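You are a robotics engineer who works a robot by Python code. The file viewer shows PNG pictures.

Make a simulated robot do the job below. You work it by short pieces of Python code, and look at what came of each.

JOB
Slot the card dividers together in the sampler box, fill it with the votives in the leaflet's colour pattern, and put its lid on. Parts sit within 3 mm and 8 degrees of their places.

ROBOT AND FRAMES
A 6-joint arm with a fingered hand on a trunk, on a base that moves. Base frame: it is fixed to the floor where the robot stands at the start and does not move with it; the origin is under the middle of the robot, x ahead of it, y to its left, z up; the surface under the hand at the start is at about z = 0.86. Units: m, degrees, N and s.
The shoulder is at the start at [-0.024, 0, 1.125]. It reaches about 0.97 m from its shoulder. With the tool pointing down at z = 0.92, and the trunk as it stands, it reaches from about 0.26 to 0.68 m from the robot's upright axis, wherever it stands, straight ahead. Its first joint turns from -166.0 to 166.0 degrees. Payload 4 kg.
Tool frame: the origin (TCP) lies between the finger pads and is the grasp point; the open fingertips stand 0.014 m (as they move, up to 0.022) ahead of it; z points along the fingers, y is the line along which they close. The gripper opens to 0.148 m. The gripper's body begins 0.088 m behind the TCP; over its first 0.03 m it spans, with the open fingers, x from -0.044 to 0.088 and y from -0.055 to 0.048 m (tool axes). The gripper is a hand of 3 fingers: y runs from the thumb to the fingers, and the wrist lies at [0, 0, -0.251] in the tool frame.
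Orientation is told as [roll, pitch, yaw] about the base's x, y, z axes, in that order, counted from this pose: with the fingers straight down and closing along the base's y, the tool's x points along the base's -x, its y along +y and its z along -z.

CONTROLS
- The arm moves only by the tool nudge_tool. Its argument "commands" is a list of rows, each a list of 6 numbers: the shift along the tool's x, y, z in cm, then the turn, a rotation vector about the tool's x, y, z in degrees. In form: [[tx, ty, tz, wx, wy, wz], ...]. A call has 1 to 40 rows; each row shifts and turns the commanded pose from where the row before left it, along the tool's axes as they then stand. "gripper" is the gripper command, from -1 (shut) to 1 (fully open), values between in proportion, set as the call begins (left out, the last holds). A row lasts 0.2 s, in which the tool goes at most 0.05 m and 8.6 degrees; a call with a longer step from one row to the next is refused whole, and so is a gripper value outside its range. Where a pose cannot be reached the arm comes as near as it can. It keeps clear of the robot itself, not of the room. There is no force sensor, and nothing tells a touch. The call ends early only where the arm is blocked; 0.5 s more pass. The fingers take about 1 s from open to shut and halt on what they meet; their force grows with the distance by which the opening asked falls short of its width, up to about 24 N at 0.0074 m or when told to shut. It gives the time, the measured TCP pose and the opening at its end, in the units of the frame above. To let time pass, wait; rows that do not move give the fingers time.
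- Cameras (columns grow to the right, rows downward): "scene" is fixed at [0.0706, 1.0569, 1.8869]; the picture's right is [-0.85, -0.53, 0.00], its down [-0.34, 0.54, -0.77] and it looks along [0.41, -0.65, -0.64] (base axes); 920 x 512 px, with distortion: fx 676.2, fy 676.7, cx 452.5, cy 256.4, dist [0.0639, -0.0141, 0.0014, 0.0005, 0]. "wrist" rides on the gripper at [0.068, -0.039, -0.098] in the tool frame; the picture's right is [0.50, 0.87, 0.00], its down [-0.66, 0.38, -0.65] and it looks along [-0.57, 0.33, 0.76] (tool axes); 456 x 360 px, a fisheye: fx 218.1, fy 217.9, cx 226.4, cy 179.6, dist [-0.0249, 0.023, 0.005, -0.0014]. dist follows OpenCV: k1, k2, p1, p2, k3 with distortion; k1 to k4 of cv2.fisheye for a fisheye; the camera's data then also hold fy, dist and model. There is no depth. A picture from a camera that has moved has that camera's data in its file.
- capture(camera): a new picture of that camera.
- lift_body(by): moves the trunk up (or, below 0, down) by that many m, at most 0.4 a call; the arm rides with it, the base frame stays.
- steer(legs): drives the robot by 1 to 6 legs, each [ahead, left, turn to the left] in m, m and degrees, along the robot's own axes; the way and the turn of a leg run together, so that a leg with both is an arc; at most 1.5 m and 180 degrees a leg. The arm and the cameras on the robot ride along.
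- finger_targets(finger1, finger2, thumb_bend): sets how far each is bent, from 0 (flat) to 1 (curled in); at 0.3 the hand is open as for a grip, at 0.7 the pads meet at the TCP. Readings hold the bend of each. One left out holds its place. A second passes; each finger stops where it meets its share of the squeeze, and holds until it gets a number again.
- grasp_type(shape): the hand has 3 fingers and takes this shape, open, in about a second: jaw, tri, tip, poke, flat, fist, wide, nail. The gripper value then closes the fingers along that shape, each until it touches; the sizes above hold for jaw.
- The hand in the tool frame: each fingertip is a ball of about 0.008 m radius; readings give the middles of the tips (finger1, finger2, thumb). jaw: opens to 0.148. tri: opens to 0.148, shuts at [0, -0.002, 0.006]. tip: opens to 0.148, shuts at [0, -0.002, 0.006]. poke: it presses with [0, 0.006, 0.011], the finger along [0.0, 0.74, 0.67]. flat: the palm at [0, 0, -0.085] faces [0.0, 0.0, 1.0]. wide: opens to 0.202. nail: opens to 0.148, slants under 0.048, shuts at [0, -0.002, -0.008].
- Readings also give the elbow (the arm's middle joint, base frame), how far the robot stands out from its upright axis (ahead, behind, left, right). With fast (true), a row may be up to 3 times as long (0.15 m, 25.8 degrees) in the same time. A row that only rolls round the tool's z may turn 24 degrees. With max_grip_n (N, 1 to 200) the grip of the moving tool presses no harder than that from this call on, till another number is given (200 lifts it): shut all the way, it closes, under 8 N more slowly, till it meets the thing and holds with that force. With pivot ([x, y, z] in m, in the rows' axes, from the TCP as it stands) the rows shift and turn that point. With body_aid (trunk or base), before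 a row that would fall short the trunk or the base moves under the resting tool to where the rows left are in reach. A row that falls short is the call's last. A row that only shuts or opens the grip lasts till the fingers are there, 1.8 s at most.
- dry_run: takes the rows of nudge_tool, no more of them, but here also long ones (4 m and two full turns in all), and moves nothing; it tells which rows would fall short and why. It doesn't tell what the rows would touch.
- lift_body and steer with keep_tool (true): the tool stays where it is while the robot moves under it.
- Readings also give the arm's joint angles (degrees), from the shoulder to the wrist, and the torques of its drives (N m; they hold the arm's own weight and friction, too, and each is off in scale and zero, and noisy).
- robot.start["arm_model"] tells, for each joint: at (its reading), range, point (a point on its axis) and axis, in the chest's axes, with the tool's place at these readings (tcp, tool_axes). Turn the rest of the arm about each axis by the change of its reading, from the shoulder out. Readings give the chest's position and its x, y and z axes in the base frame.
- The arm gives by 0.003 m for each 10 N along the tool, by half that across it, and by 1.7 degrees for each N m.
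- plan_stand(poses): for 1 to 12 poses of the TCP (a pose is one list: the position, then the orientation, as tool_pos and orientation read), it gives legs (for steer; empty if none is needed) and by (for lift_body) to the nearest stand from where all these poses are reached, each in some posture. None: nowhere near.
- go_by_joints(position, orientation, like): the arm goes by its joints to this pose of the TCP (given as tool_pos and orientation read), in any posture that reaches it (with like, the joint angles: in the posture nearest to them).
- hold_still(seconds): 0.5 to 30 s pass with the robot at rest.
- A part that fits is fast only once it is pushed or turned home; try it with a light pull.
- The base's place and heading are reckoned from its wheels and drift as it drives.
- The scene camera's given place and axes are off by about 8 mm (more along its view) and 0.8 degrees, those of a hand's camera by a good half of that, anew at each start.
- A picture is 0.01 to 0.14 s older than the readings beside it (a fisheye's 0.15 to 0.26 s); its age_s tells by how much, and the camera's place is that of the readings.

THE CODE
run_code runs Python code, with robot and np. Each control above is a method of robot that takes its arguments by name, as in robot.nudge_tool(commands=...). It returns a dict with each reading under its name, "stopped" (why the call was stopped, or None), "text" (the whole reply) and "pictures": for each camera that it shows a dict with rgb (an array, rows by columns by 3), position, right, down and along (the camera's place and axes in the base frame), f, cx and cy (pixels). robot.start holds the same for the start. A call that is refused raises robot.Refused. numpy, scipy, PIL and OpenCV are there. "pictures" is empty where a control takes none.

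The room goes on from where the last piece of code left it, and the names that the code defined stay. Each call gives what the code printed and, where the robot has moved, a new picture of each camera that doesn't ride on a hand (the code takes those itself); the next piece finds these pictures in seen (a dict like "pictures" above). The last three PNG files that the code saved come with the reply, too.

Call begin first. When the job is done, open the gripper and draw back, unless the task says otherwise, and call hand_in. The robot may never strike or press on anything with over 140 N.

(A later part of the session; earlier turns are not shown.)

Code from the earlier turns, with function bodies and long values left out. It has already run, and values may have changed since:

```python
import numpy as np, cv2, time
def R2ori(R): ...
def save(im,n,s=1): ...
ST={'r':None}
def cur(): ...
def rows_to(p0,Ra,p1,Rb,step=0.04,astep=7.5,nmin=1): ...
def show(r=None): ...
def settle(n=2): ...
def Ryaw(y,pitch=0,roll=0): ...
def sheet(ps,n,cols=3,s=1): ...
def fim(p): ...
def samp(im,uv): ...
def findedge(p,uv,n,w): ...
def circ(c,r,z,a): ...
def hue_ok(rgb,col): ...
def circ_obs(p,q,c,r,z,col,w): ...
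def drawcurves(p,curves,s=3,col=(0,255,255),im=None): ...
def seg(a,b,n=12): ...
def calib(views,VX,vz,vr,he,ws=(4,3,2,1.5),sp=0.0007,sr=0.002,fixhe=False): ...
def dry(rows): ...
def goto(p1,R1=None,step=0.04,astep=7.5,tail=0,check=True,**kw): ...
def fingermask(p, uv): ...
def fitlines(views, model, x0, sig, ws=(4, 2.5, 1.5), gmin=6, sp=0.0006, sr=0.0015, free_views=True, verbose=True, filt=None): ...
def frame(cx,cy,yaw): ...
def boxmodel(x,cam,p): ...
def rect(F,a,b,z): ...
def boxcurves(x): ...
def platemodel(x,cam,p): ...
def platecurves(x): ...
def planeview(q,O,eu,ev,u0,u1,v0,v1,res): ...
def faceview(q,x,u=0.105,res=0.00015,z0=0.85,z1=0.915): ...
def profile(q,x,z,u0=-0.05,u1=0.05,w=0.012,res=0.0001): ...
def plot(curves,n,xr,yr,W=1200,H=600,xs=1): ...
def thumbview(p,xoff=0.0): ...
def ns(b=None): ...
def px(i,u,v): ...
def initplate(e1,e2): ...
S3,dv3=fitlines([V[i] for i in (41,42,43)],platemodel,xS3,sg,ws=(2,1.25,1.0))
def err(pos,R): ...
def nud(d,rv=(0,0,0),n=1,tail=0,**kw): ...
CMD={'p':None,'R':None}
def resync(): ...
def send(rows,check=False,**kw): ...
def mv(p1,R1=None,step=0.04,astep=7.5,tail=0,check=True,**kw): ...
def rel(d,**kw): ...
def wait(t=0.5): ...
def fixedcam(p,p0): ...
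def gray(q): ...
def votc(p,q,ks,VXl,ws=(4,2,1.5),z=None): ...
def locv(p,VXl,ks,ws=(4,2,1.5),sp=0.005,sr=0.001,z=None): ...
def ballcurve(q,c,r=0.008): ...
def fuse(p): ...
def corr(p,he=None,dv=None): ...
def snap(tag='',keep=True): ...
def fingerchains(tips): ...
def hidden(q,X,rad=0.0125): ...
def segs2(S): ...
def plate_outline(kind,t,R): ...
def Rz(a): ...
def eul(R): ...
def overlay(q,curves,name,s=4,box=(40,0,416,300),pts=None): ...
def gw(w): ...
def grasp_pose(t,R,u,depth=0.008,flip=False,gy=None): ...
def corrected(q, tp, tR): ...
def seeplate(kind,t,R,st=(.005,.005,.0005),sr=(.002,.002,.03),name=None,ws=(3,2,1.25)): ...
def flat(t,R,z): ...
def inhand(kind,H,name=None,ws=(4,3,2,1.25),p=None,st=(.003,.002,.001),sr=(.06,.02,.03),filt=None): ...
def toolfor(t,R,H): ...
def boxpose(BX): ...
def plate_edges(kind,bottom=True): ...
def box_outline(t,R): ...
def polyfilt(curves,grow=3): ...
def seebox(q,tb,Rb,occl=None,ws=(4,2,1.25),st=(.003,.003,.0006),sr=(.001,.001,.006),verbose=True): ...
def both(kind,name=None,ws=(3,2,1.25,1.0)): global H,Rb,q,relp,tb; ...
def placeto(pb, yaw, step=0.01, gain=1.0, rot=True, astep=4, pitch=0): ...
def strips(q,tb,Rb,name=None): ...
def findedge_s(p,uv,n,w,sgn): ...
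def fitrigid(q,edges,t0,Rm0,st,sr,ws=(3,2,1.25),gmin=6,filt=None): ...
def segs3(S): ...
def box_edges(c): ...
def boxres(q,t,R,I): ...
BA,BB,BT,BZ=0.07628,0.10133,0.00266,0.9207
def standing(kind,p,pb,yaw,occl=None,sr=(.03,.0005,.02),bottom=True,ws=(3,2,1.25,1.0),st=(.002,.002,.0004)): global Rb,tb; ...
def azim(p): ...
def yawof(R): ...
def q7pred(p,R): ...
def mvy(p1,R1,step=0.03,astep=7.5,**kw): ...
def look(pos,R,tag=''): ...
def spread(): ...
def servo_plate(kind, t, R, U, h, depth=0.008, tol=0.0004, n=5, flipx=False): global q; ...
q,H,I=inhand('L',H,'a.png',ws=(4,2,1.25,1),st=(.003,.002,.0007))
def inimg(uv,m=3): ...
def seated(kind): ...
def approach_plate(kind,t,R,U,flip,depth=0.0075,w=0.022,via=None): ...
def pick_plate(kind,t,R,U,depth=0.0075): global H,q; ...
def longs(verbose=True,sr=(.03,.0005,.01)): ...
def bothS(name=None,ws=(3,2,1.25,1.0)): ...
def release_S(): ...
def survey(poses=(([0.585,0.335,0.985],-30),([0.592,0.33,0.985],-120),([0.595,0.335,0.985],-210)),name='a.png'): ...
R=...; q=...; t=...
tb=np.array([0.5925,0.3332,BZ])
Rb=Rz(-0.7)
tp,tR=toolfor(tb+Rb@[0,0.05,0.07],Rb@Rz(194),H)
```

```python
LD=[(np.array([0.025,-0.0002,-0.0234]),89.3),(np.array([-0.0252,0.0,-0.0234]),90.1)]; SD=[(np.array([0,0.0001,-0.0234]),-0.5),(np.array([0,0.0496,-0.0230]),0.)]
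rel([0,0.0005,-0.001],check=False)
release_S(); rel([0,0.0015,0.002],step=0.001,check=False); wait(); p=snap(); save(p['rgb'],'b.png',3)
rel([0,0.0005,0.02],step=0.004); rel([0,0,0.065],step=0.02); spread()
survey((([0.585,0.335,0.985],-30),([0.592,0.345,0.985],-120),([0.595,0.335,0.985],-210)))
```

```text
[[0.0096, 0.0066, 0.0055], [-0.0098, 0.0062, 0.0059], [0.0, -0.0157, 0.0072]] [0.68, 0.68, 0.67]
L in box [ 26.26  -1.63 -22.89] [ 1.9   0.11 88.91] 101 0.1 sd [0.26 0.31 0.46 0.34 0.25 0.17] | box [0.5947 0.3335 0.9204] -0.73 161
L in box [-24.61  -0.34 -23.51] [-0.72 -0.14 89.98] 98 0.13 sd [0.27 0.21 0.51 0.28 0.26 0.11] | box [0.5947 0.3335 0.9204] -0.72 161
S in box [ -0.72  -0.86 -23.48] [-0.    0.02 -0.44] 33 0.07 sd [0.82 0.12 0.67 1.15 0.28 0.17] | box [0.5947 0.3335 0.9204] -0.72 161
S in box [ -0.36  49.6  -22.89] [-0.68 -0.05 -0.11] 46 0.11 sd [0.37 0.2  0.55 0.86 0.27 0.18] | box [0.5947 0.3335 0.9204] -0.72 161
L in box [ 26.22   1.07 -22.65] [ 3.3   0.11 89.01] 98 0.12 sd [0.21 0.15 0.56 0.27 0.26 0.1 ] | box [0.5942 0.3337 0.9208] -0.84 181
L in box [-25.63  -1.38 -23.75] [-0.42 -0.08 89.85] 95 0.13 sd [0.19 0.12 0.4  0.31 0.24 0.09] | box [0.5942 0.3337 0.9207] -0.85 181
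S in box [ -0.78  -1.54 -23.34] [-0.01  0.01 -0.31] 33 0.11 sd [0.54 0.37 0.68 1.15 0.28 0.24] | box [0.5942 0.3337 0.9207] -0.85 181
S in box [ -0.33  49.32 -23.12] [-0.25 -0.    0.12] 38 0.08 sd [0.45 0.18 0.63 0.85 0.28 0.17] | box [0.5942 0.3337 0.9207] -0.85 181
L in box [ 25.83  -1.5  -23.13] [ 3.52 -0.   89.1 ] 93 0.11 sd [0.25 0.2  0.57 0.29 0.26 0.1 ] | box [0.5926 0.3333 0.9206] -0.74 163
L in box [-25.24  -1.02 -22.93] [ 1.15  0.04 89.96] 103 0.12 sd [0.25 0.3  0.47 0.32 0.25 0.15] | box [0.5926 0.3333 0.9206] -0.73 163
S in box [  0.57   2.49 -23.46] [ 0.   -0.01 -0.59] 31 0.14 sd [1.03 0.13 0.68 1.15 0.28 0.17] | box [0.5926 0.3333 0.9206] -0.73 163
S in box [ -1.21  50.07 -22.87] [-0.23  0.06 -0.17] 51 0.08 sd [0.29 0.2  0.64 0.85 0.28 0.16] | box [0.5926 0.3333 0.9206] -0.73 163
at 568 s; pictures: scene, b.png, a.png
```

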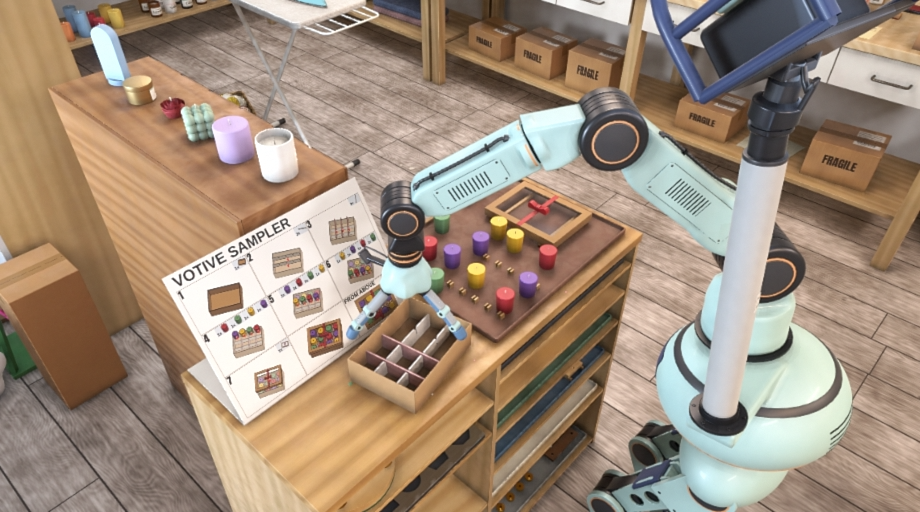

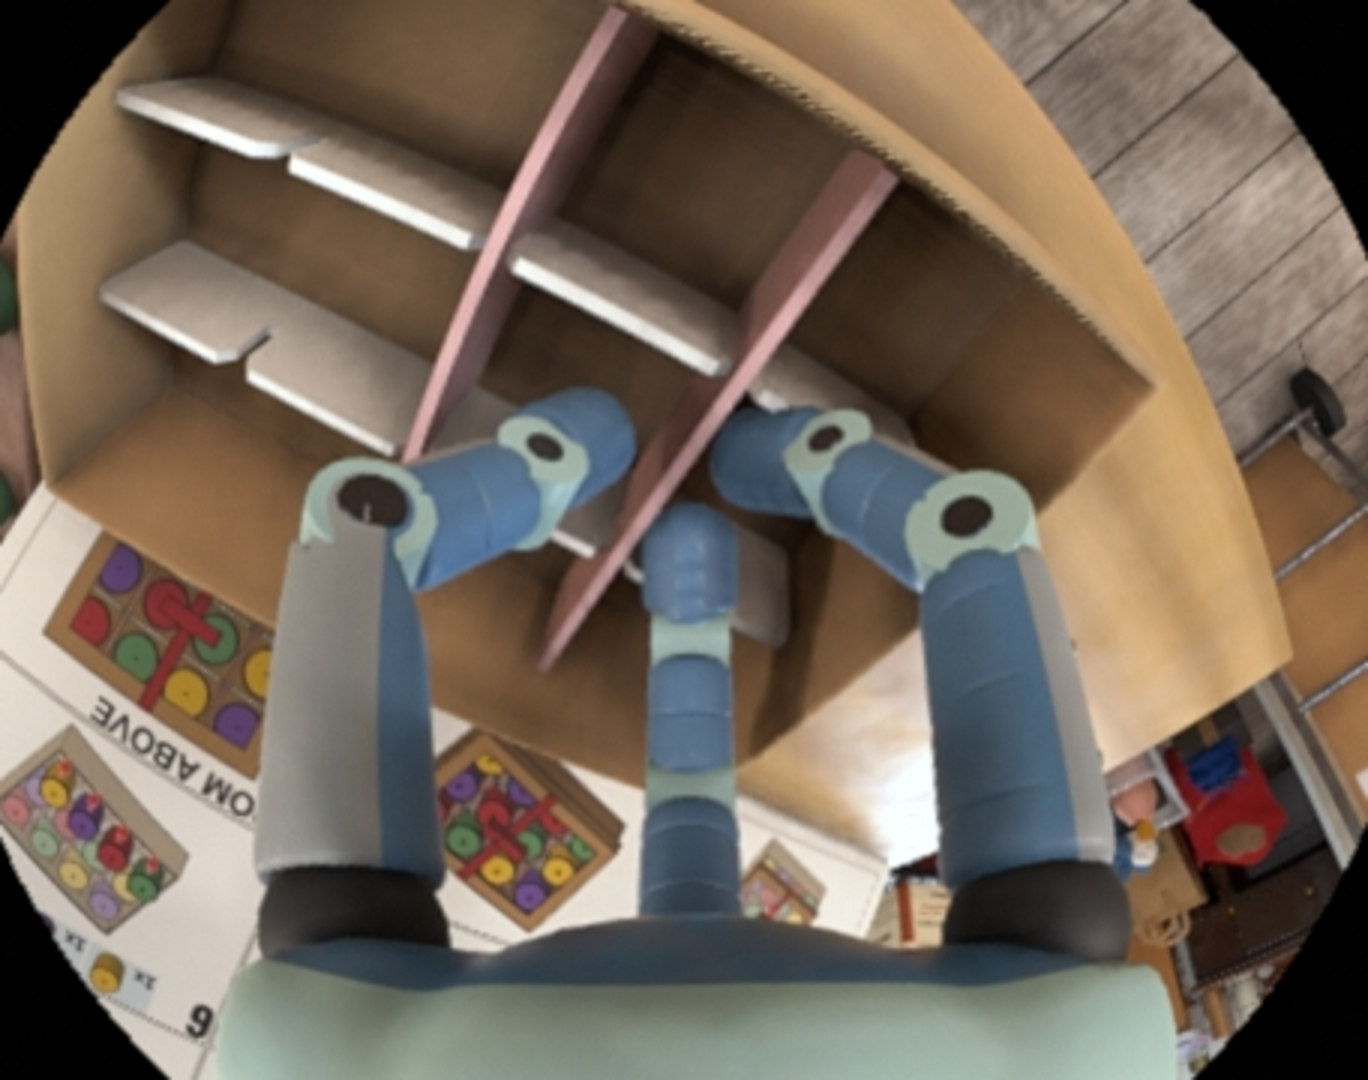

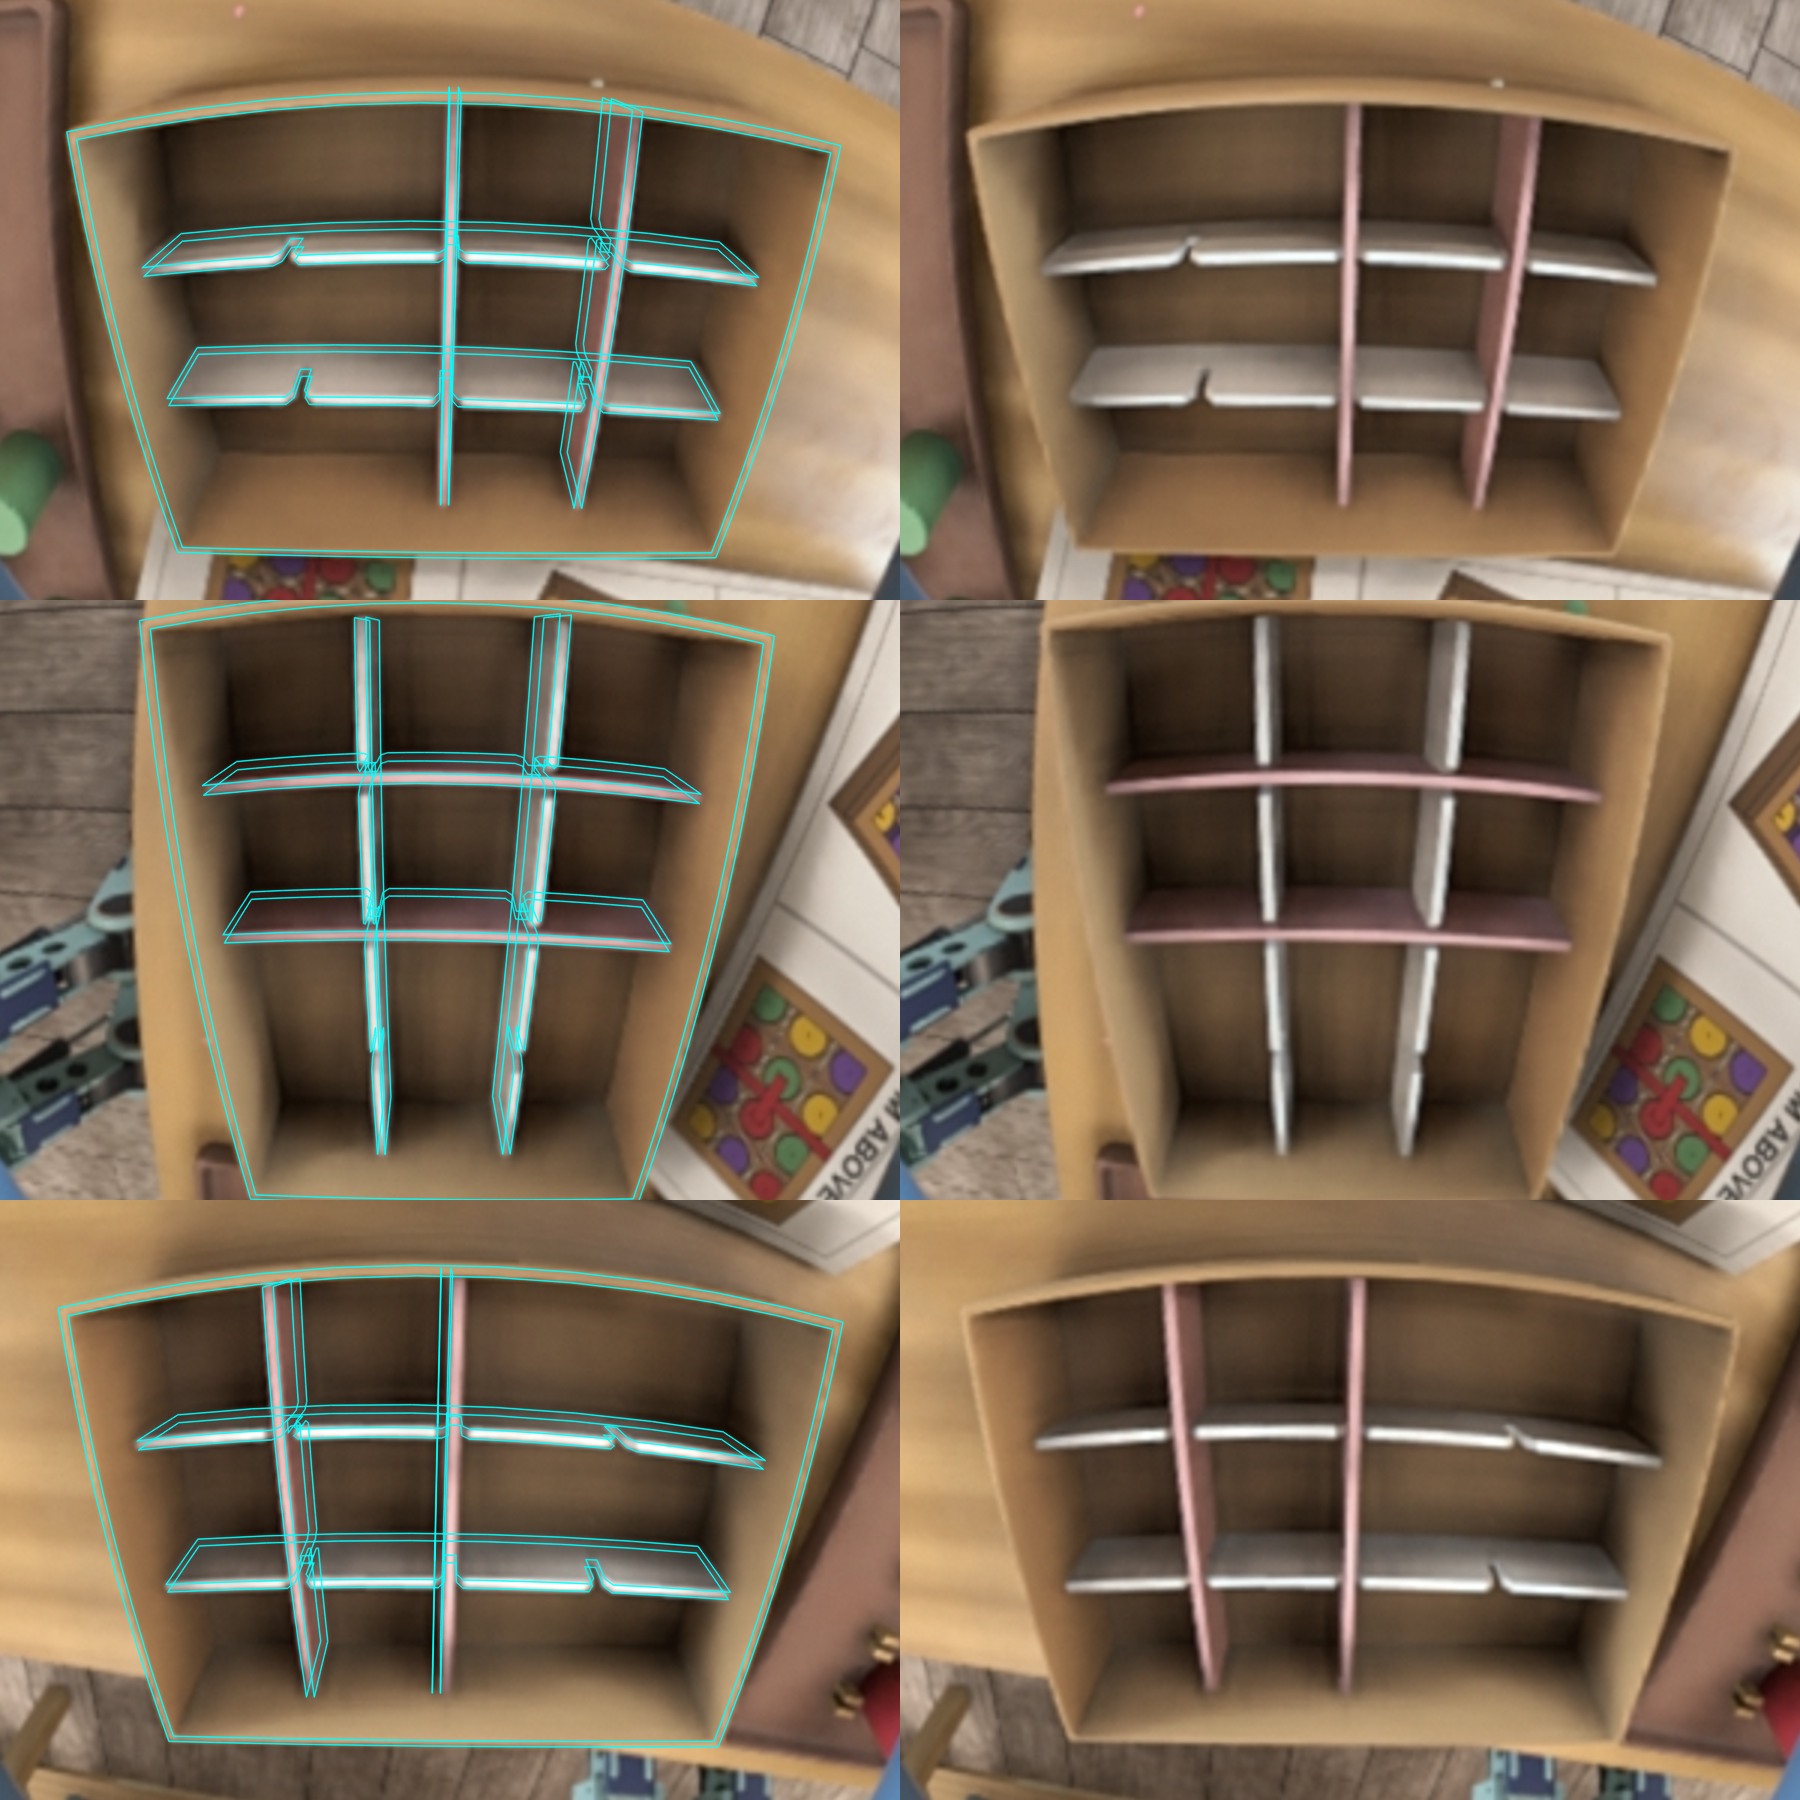

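```python
LD=[(np.array([0.0261,-0.0012,-0.0232]),89.0),(np.array([-0.0251,-0.0008,-0.0234]),89.95)]; SD=[(np.array([0,-0.0009,-0.0234]),-0.4),(np.array([0,0.0496,-0.0232]),-0.1)]
t3=np.array([S3[0]+0.0007,S3[1]+0.0005,0.9003]); R3=Rz(np.degrees(S3[2]))
gp,gR=grasp_pose(t3,R3,0,0.007)
rel([0,0,0.02]); mvy([0.56,0.22,1.03],Ryaw(-150)); mvy([0.62,-0.16,1.02],gR)
rows=rows_to(CMD['p'],CMD['R'],gp+[0,0,0.07],gR)+rows_to(gp+[0,0,0.07],gR,gp,gR,0.01); ok,tx=dry(rows); print(ok,tx)
```

```text
True every row is in reach
fingertips at the last pose, as now bent (base frame): [[0.826, -0.157, 0.911], [0.775, -0.345, 0.912], [0.638, -0.207, 0.911]]
at 574 s; pictures: scene
```

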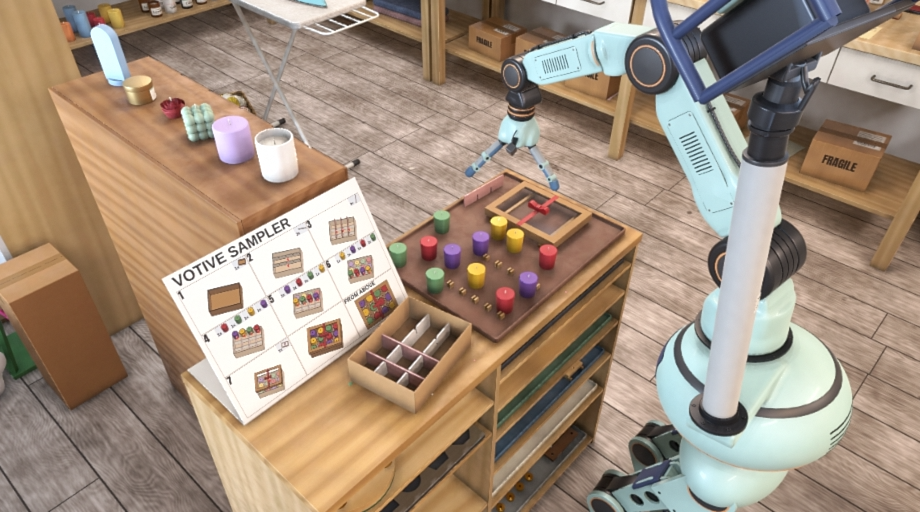

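```python
q,t,R=approach_plate('S',t3,R3,0.0,False,depth=0.007); show(); print(ST['r']['chest position'])
```

```text
grasp [ 0.7454 -0.2352  0.8993] [   0.        0.     -105.2984] -5.7804340062834285
plate [ 0.7427 -0.2338  0.9004] [-0.05  0.01 74.45] 59 0.11 | in tool [ 1.2  -4.93 25.17] [-179.71    0.08    0.33]
t 582.8 pos [0.7467, -0.2362, 0.9253] ori [0.3, -0.1, -105.2] w 0.0221 bend [0.65, 0.64, 0.64] q [10.1, 65.3, 0.0, 27.4, 1.3, 79.5, -6.2]
[0.0486, 0.0273, 1.1299]
at 583 s; pictures: scene, a.png
```

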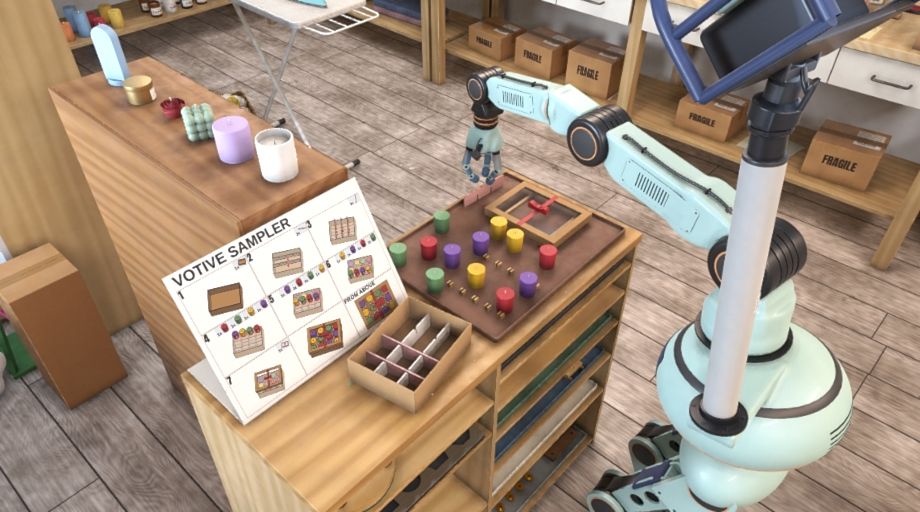

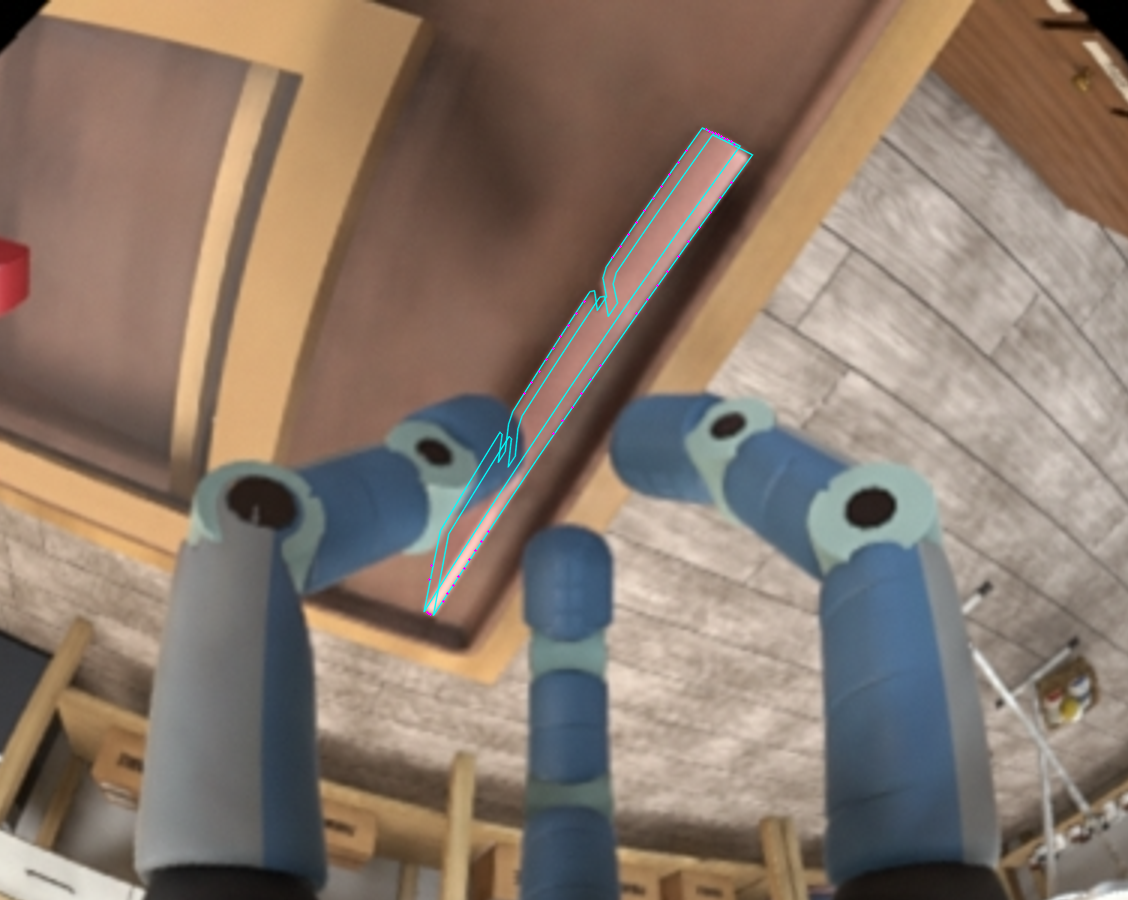

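```python
pick_plate('S',t,R,0.0,depth=0.007)
mv([0.70,-0.21,1.005],step=0.02)
mvy([0.57,0.15,1.02],Ryaw(-160),step=0.03)
tb=np.array([0.5935,0.3335,BZ]); Rb=Rz(-0.75)
tp,tR=toolfor(tb+Rb@[0,-0.051,0.07],Rb@Rz(14),H); print(tp,R2ori(tR),q7pred(tp,tR))
mv(tp,tR,step=0.025); bothS(ws=(4,3,2,1.25,1))
placeto([0,-0.051,0.046],14,step=0.008); bothS('b.png')
```

```text
plate [ 0.7427 -0.2337  0.9003] [-0.06  0.01 74.46] 58 0.12 | in tool [ 1.22 -4.9  25.2 ] [-179.71    0.08    0.32]
plate [ 0.7436 -0.2348  0.9004] [-0.07  0.02 74.47] 63 0.14 | in tool [ 0.12 -2.16 17.73] [-179.75    0.08    0.35]
plate [ 0.7424 -0.2348  0.9004] [-0.07  0.02 74.49] 63 0.14 | in tool [ 0.13 -2.18 16.16] [-179.79    0.05    0.35]
plate [ 0.7429 -0.2354  0.8998] [-0.08  0.   74.5 ] 61 0.15 | in tool [-0.01 -3.14  0.09] [-179.79    0.1     0.31]
held [ 0.7436 -0.2355  0.9001] [-2.01 -0.06 74.57] 52 0.06 | in tool [ 0.09 -2.41 -0.12] [178.28   0.16   0.25] sd [0.25 0.24 0.53 0.3  0.53 0.22] w 0.0014
held [ 0.7421 -0.2355  0.9508] [-3.04 -0.77 74.69] 59 0.13 | in tool [-0.17 -2.96  0.3 ] [177.24   0.9    0.12] sd [0.18 0.22 0.53 0.28 0.45 0.16] w 0.0016
t 593.9 pos [0.745, -0.2363, 0.9512] ori [0.3, -0.1, -105.2] w 0.0016 bend [0.7, 0.7, 0.69] q [10.1, 63.2, 0.0, 27.6, 1.3, 81.5, -6.2]
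[0.5937 0.2797 0.9909] [  -2.7589   -0.8899 -166.587 ] 103.16383103960243
held [0.593  0.28   0.9889] [-0.3   0.   13.34] 59 0.14 | in tool [-0.05 -2.86  0.23] [177.15   0.83   0.26] sd [0.22 0.21 0.54 0.29 0.5  0.17] w 0.0016
box [0.5926 0.3332 0.9213] [ 0.   -0.   -0.92] 90 0.21 sd [0.13 0.16 0.18 0.06 0.06 0.11]
   plate in box [  1.17 -53.21  67.68] [-0.3   0.   14.26]
      long [ 25.52  -0.91 -23.23] [ 3.42 -0.   89.1 ] 57 [0.22 0.13]      long [-25.72  -0.44 -23.34] [ 0.88 -0.   90.  ] 85 [0.21 0.18]
   foot [  1.22 -53.39  31.68]
held [0.5918 0.2818 0.9671] [ 0.03 -0.13 12.82] 52 0.09 | in tool [-0.22 -2.82  0.42] [177.03   1.05   0.18] sd [0.2  0.21 0.52 0.3  0.48 0.17] w 0.0016
box [0.5929 0.3322 0.9205] [-0.   -0.01 -0.98] 93 0.22 sd [0.12 0.16 0.15 0.06 0.06 0.1 ]
   plate in box [ -0.26 -50.41  46.62] [ 0.04 -0.11 13.8 ]
      long [ 25.4   -0.87 -23.22] [ 3.33 -0.   89.16] 68 [0.2  0.12]      long [-25.78  -0.52 -23.33] [ 1.06 -0.   89.95] 79 [0.2 0.2]
   foot [ -0.2  -50.37  10.62]
at 602 s; pictures: scene, a.png, b.png
```

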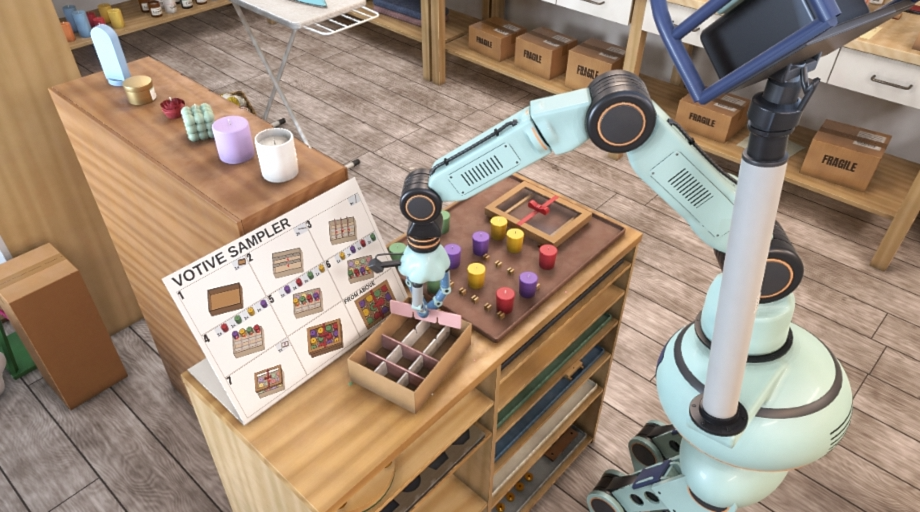

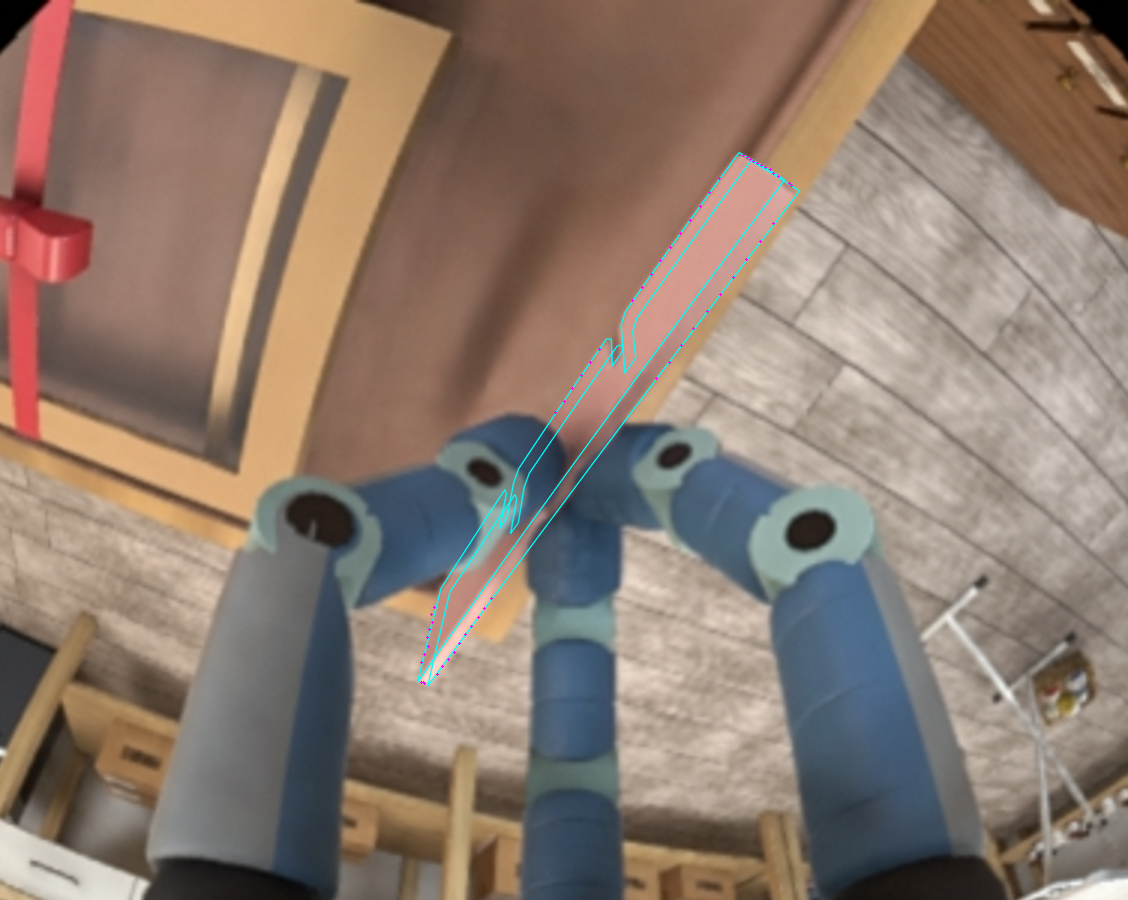

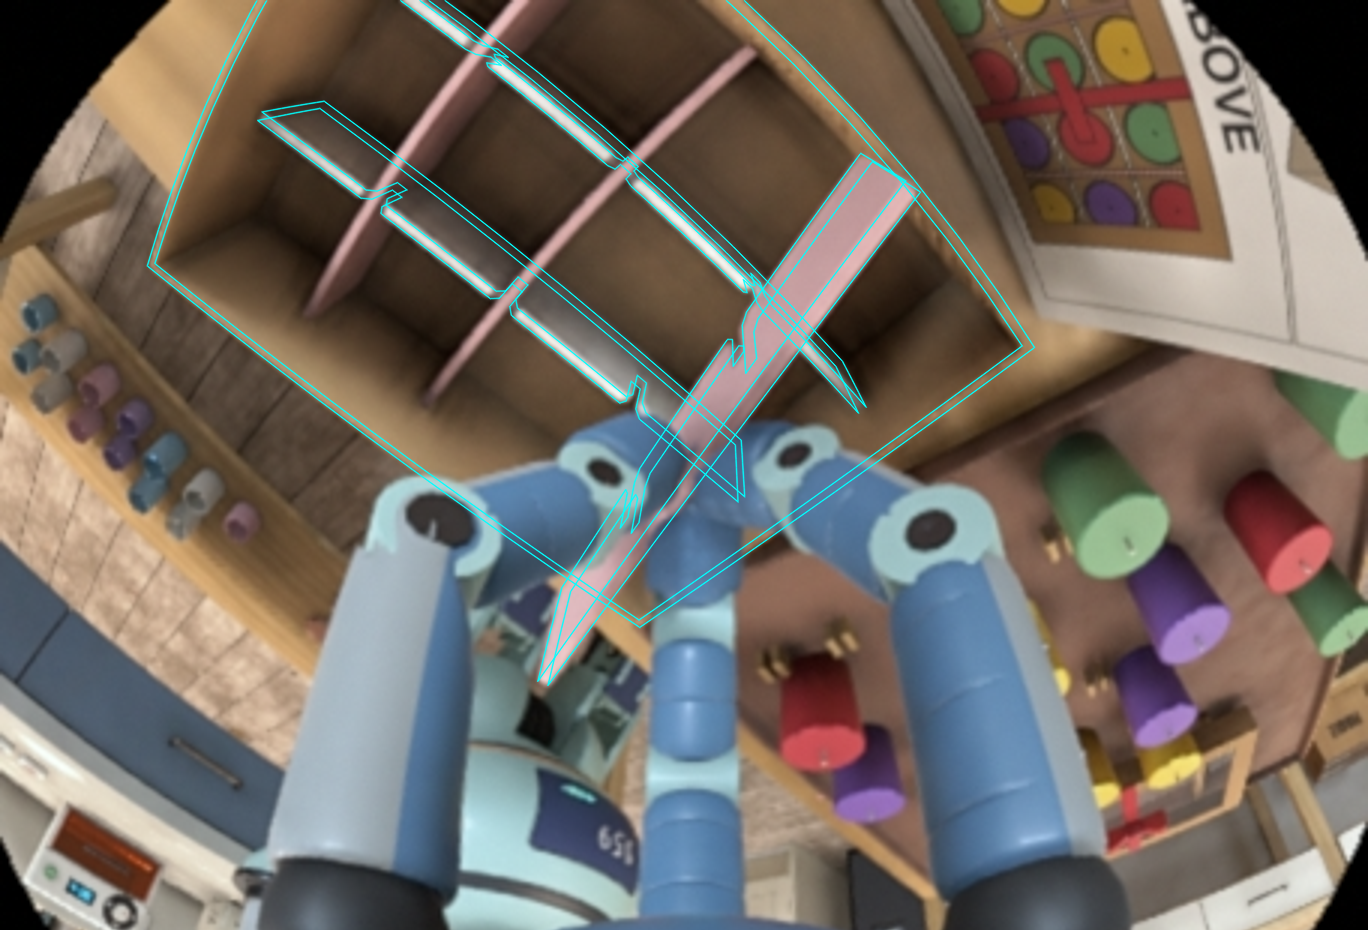

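```python
Y3=-0.0504
placeto([-0.0002,Y3,0.029],14,step=0.004,rot=False,gain=0.6); bothS()
placeto([-0.0002,Y3,0.022],-0.2,step=0.003,astep=2.5); bothS()
placeto([-0.0002,Y3,0.016],0,step=0.002,rot=False,gain=0.7); bothS('a.png')
```

```text
held [0.5927 0.283  0.9479] [ 0.14  0.13 12.74] 58 0.09 | in tool [-0.04 -2.8   0.47] [177.08   0.84   0.27] sd [0.23 0.21 0.54 0.28 0.51 0.17] w 0.0016
box [0.5933 0.3332 0.9207] [-0.   -0.01 -0.88] 92 0.2 sd [0.11 0.17 0.13 0.06 0.06 0.1 ]
   plate in box [  0.11 -50.21  27.17] [ 0.15  0.14 13.63]
      long [ 25.47  -0.84 -23.19] [ 3.46 -0.   89.13] 66 [0.19 0.12]      long [-25.87  -0.49 -23.43] [ 1.21  0.   89.89] 76 [0.19 0.21]
   foot [  0.   -50.14  -8.83]
held [0.5915 0.2821 0.9435] [-0.27  0.4  -0.73] 55 0.07 | in tool [-0.07 -2.82  0.48] [177.05   0.41   0.24] sd [0.22 0.22 0.6  0.28 0.54 0.16] w 0.0016
box [0.5925 0.3333 0.9208] [ 0.   -0.02 -1.02] 89 0.2 sd [0.13 0.15 0.13 0.06 0.05 0.11]
   plate in box [ -0.12 -51.27  22.65] [-0.27  0.42  0.29]
      long [ 24.77   0.51 -23.21] [-0.26 -0.   89.27] 54 [0.21 0.12]      long [-25.87   0.57 -23.42] [ 1.48 -0.   90.07] 73 [0.21 0.24]
   foot [ -0.38 -51.44 -13.35]
held [0.5916 0.2826 0.9354] [-0.33  0.5  -0.72] 57 0.08 | in tool [-0.22 -2.82  0.46] [176.99   0.31   0.27] sd [0.21 0.22 0.61 0.28 0.52 0.16] w 0.0016
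box [0.5925 0.3328 0.9202] [-0.   -0.02 -0.99] 84 0.22 sd [0.12 0.16 0.13 0.06 0.05 0.11]
   plate in box [ -0.04 -50.22  15.15] [-0.33  0.51  0.28]
      long [ 24.59   0.48 -23.19] [ 2.18 -0.   89.19] 76 [0.21 0.12]      long [-25.78   0.81 -23.42] [ 1.62 -0.   89.97] 70 [0.22 0.25]
   foot [ -0.36 -50.43 -20.85]
at 608 s; pictures: scene, a.png
```

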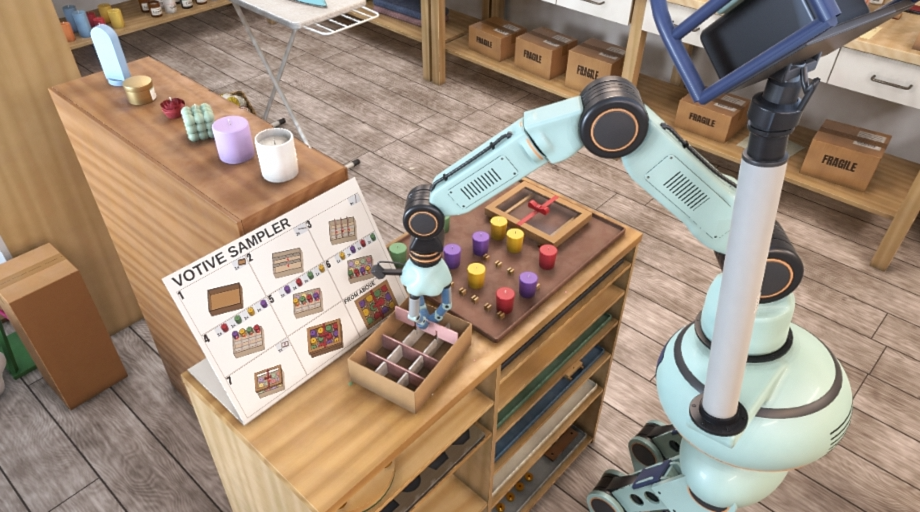

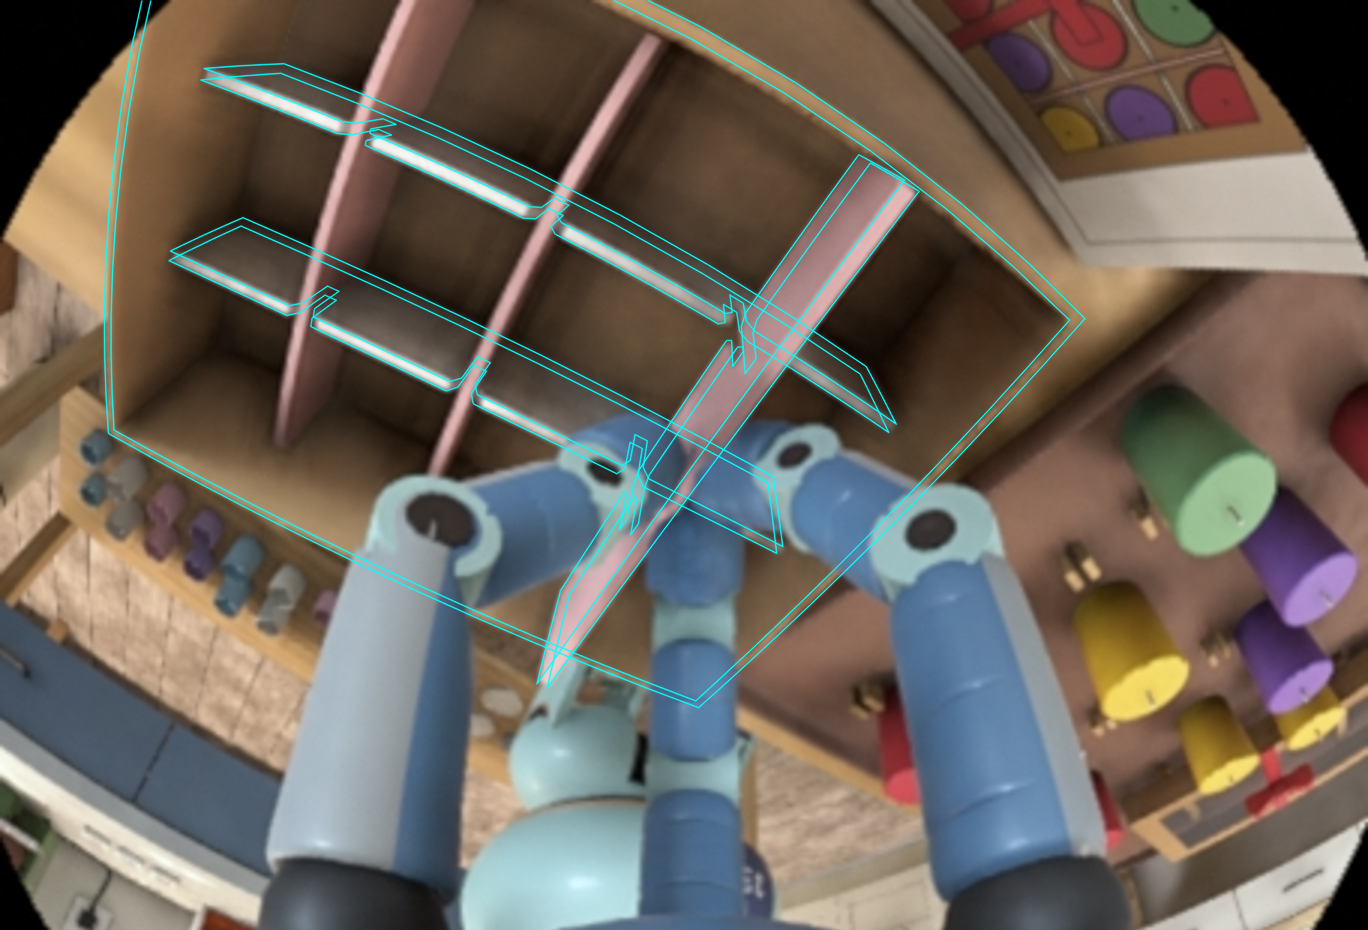

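```python
rel([0,0,-0.017],step=0.0015); bothS(); print(q['tp']-CMD['p'],ST['r']['joint torques'])
assert relp[0][2]<0.001
rel([0,0,-0.009],step=0.001); bothS(); print(q['tp']-CMD['p'],ST['r']['joint torques'])
assert relp[0][2]<-0.008
rel([0,0,-0.0075],step=0.001); bothS('b.png'); print(q['tp']-CMD['p'],ST['r']['joint torques'])
assert relp[0][2]<-0.015
release_S(); rel([0,-0.0015,0.002],step=0.001,check=False); rel([0,-0.0005,0.02],step=0.004); rel([0,0,0.065],step=0.02); spread()
SD.append((np.array([0,-0.0504,-0.0232]),0.))
survey((([0.595,0.345,0.985],-210),([0.592,0.335,0.985],-120),([0.585,0.315,0.985],-30)))
```

```text
held [0.5933 0.2825 0.9196] [-0.41  0.35 -0.65] 56 0.14 | in tool [ 0.86 -2.79  0.46] [176.91   0.47   0.19] sd [0.27 0.22 0.56 0.29 0.57 0.2 ] w 0.0016
box [0.593  0.3326 0.9207] [-0.   -0.   -0.95] 84 0.19 sd [0.11 0.17 0.12 0.05 0.06 0.11]
   plate in box [  1.1  -50.09  -1.1 ] [-0.41  0.35  0.3 ]
      long [ 24.66  -1.13 -23.04] [ 2.26 -0.   89.17] 80 [0.34 0.12]      long [-25.84   0.95 -23.38] [ 1.54  0.   89.97] 63 [0.21 0.27]
   foot [  0.89 -50.35 -37.1 ]
[ 0.0008 -0.0026 -0.0028] [-1.52, -21.26, -1.51, -6.15, 0.01, -0.08, 0.14]
held [0.5934 0.282  0.9107] [-0.66  0.6  -0.52] 47 0.09 | in tool [ 1.4  -2.85  0.24] [176.62   0.27   0.09] sd [0.35 0.21 0.56 0.32 0.63 0.22] w 0.0016
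box [0.5927 0.3326 0.9206] [-0.    0.   -0.93] 89 0.26 sd [0.11 0.17 0.11 0.05 0.06 0.11]
   plate in box [  1.49 -50.62  -9.83] [-0.66  0.6   0.41]
      long [ 25.14  -1.33 -23.01] [ 2.92 -0.   89.17] 77 [0.37 0.12]      long [-26.05   0.98 -23.39] [ 1.49 -0.   89.94] 65 [0.22 0.29]
   foot [  1.12 -51.04 -45.83]
[ 0.0004 -0.0031 -0.0029] [-2.07, -20.73, -1.23, -5.93, -0.01, 0.0, 0.11]
held [0.5924 0.2811 0.903 ] [-0.33  0.24 -0.82] 47 0.07 | in tool [ 0.36 -2.84  0.35] [176.99   0.59   0.36] sd [0.2  0.22 0.6  0.31 0.56 0.2 ] w 0.0016
box [0.5923 0.3318 0.9205] [-0.   -0.   -0.89] 69 0.19 sd [0.12 0.18 0.12 0.06 0.06 0.13]
   plate in box [  0.86 -50.77 -17.53] [-0.33  0.24  0.08]
      long [ 25.23  -2.62 -23.25] [ 2.51 -0.01 89.33] 72 [0.2  0.14]      long [-25.94   1.24 -23.47] [ 2.01  0.   89.87] 63 [0.2  0.22]
   foot [  0.71 -50.98 -53.53]
[ 0.0004 -0.004  -0.003 ] [-0.99, -21.21, -1.32, -5.75, -0.1, -0.09, 0.2]
[[0.0106, 0.0058, 0.0068], [-0.0103, 0.0059, 0.0063], [-0.0003, -0.0173, 0.0077]] [0.68, 0.68, 0.66]
L in box [ 26.05  -0.96 -22.87] [ 2.6  -0.   89.72] 100 0.1 sd [0.23 0.19 0.53 0.27 0.26 0.1 ] | box [0.5923 0.333  0.9201] -0.94 161
L in box [-25.13  -1.09 -23.04] [ 1.06  0.01 89.89] 99 0.13 sd [0.25 0.3  0.48 0.33 0.25 0.15] | box [0.5923 0.333  0.9201] -0.94 161
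S in box [ -1.51  -0.55 -23.25] [-0.    0.03 -0.29] 33 0.09 sd [0.81 0.14 0.67 1.15 0.28 0.17] | box [0.5923 0.333  0.9201] -0.94 161
S in box [ -1.28  50.07 -23.19] [-0.41  0.03 -0.16] 44 0.12 sd [0.35 0.18 0.68 0.83 0.28 0.17] | box [0.5923 0.333  0.9201] -0.94 161
S in box [ -1.26 -50.93 -22.95] [0.01 0.08 0.38] 46 0.08 sd [0.33 0.25 0.62 0.87 0.28 0.19] | box [0.5923 0.333  0.9201] -0.94 161
L in box [ 26.38  -0.69 -23.1 ] [ 2.58 -0.04 89.72] 107 0.15 sd [0.25 0.13 0.44 0.27 0.26 0.09] | box [0.5931 0.3326 0.9205] -1.04 150
L in box [-25.53  -0.87 -23.68] [-0.28 -0.02 89.85] 86 0.11 sd [0.27 0.12 0.46 0.29 0.25 0.09] | box [0.5931 0.3326 0.9205] -1.05 150
S in box [  0.91  -0.97 -23.49] [ 0.25  0.02 -0.24] 45 0.09 sd [0.39 0.28 0.58 0.86 0.28 0.21] | box [0.5931 0.3326 0.9205] -1.05 150
S in box [  0.62  49.39 -23.29] [0.45 0.   0.07] 42 0.06 sd [0.41 0.16 0.65 0.61 0.28 0.14] | box [0.5931 0.3326 0.9205] -1.05 150
S in box [ -1.09 -51.33 -22.95] [-0.07  0.05  0.58] 36 0.07 sd [0.53 0.48 0.65 1.14 0.28 0.3 ] | box [0.5931 0.3326 0.9205] -1.05 150
L in box [ 26.21  -1.33 -22.63] [ 1.28  0.05 89.65] 96 0.09 sd [0.32 0.28 0.41 0.34 0.26 0.18] | box [0.594  0.3329 0.9212] -0.87 138
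L in box [-24.71  -1.46 -22.93] [-0.43 -0.   89.85] 95 0.11 sd [0.36 0.19 0.48 0.28 0.27 0.12] | box [0.594  0.3329 0.9212] -0.86 137
S in box [ -0.03  -0.41 -23.54] [ 0.11  0.03 -0.32] 42 0.1 sd [0.51 0.14 0.59 0.84 0.28 0.15] | box [0.594  0.3329 0.9212] -0.86 137
S in box [  1.07  49.79 -23.38] [0.02 0.05 0.01] 39 0.05 sd [0.57 0.28 0.63 0.96 0.27 0.2 ] | box [0.594  0.3329 0.9212] -0.86 137
S in box [ -1.09 -51.38 -23.39] [0.02 0.04 0.16] 41 0.09 sd [0.46 0.15 0.58 1.08 0.28 0.16] | box [0.594  0.3329 0.9212] -0.86 137
at 632 s; pictures: scene, b.png, a.png
```

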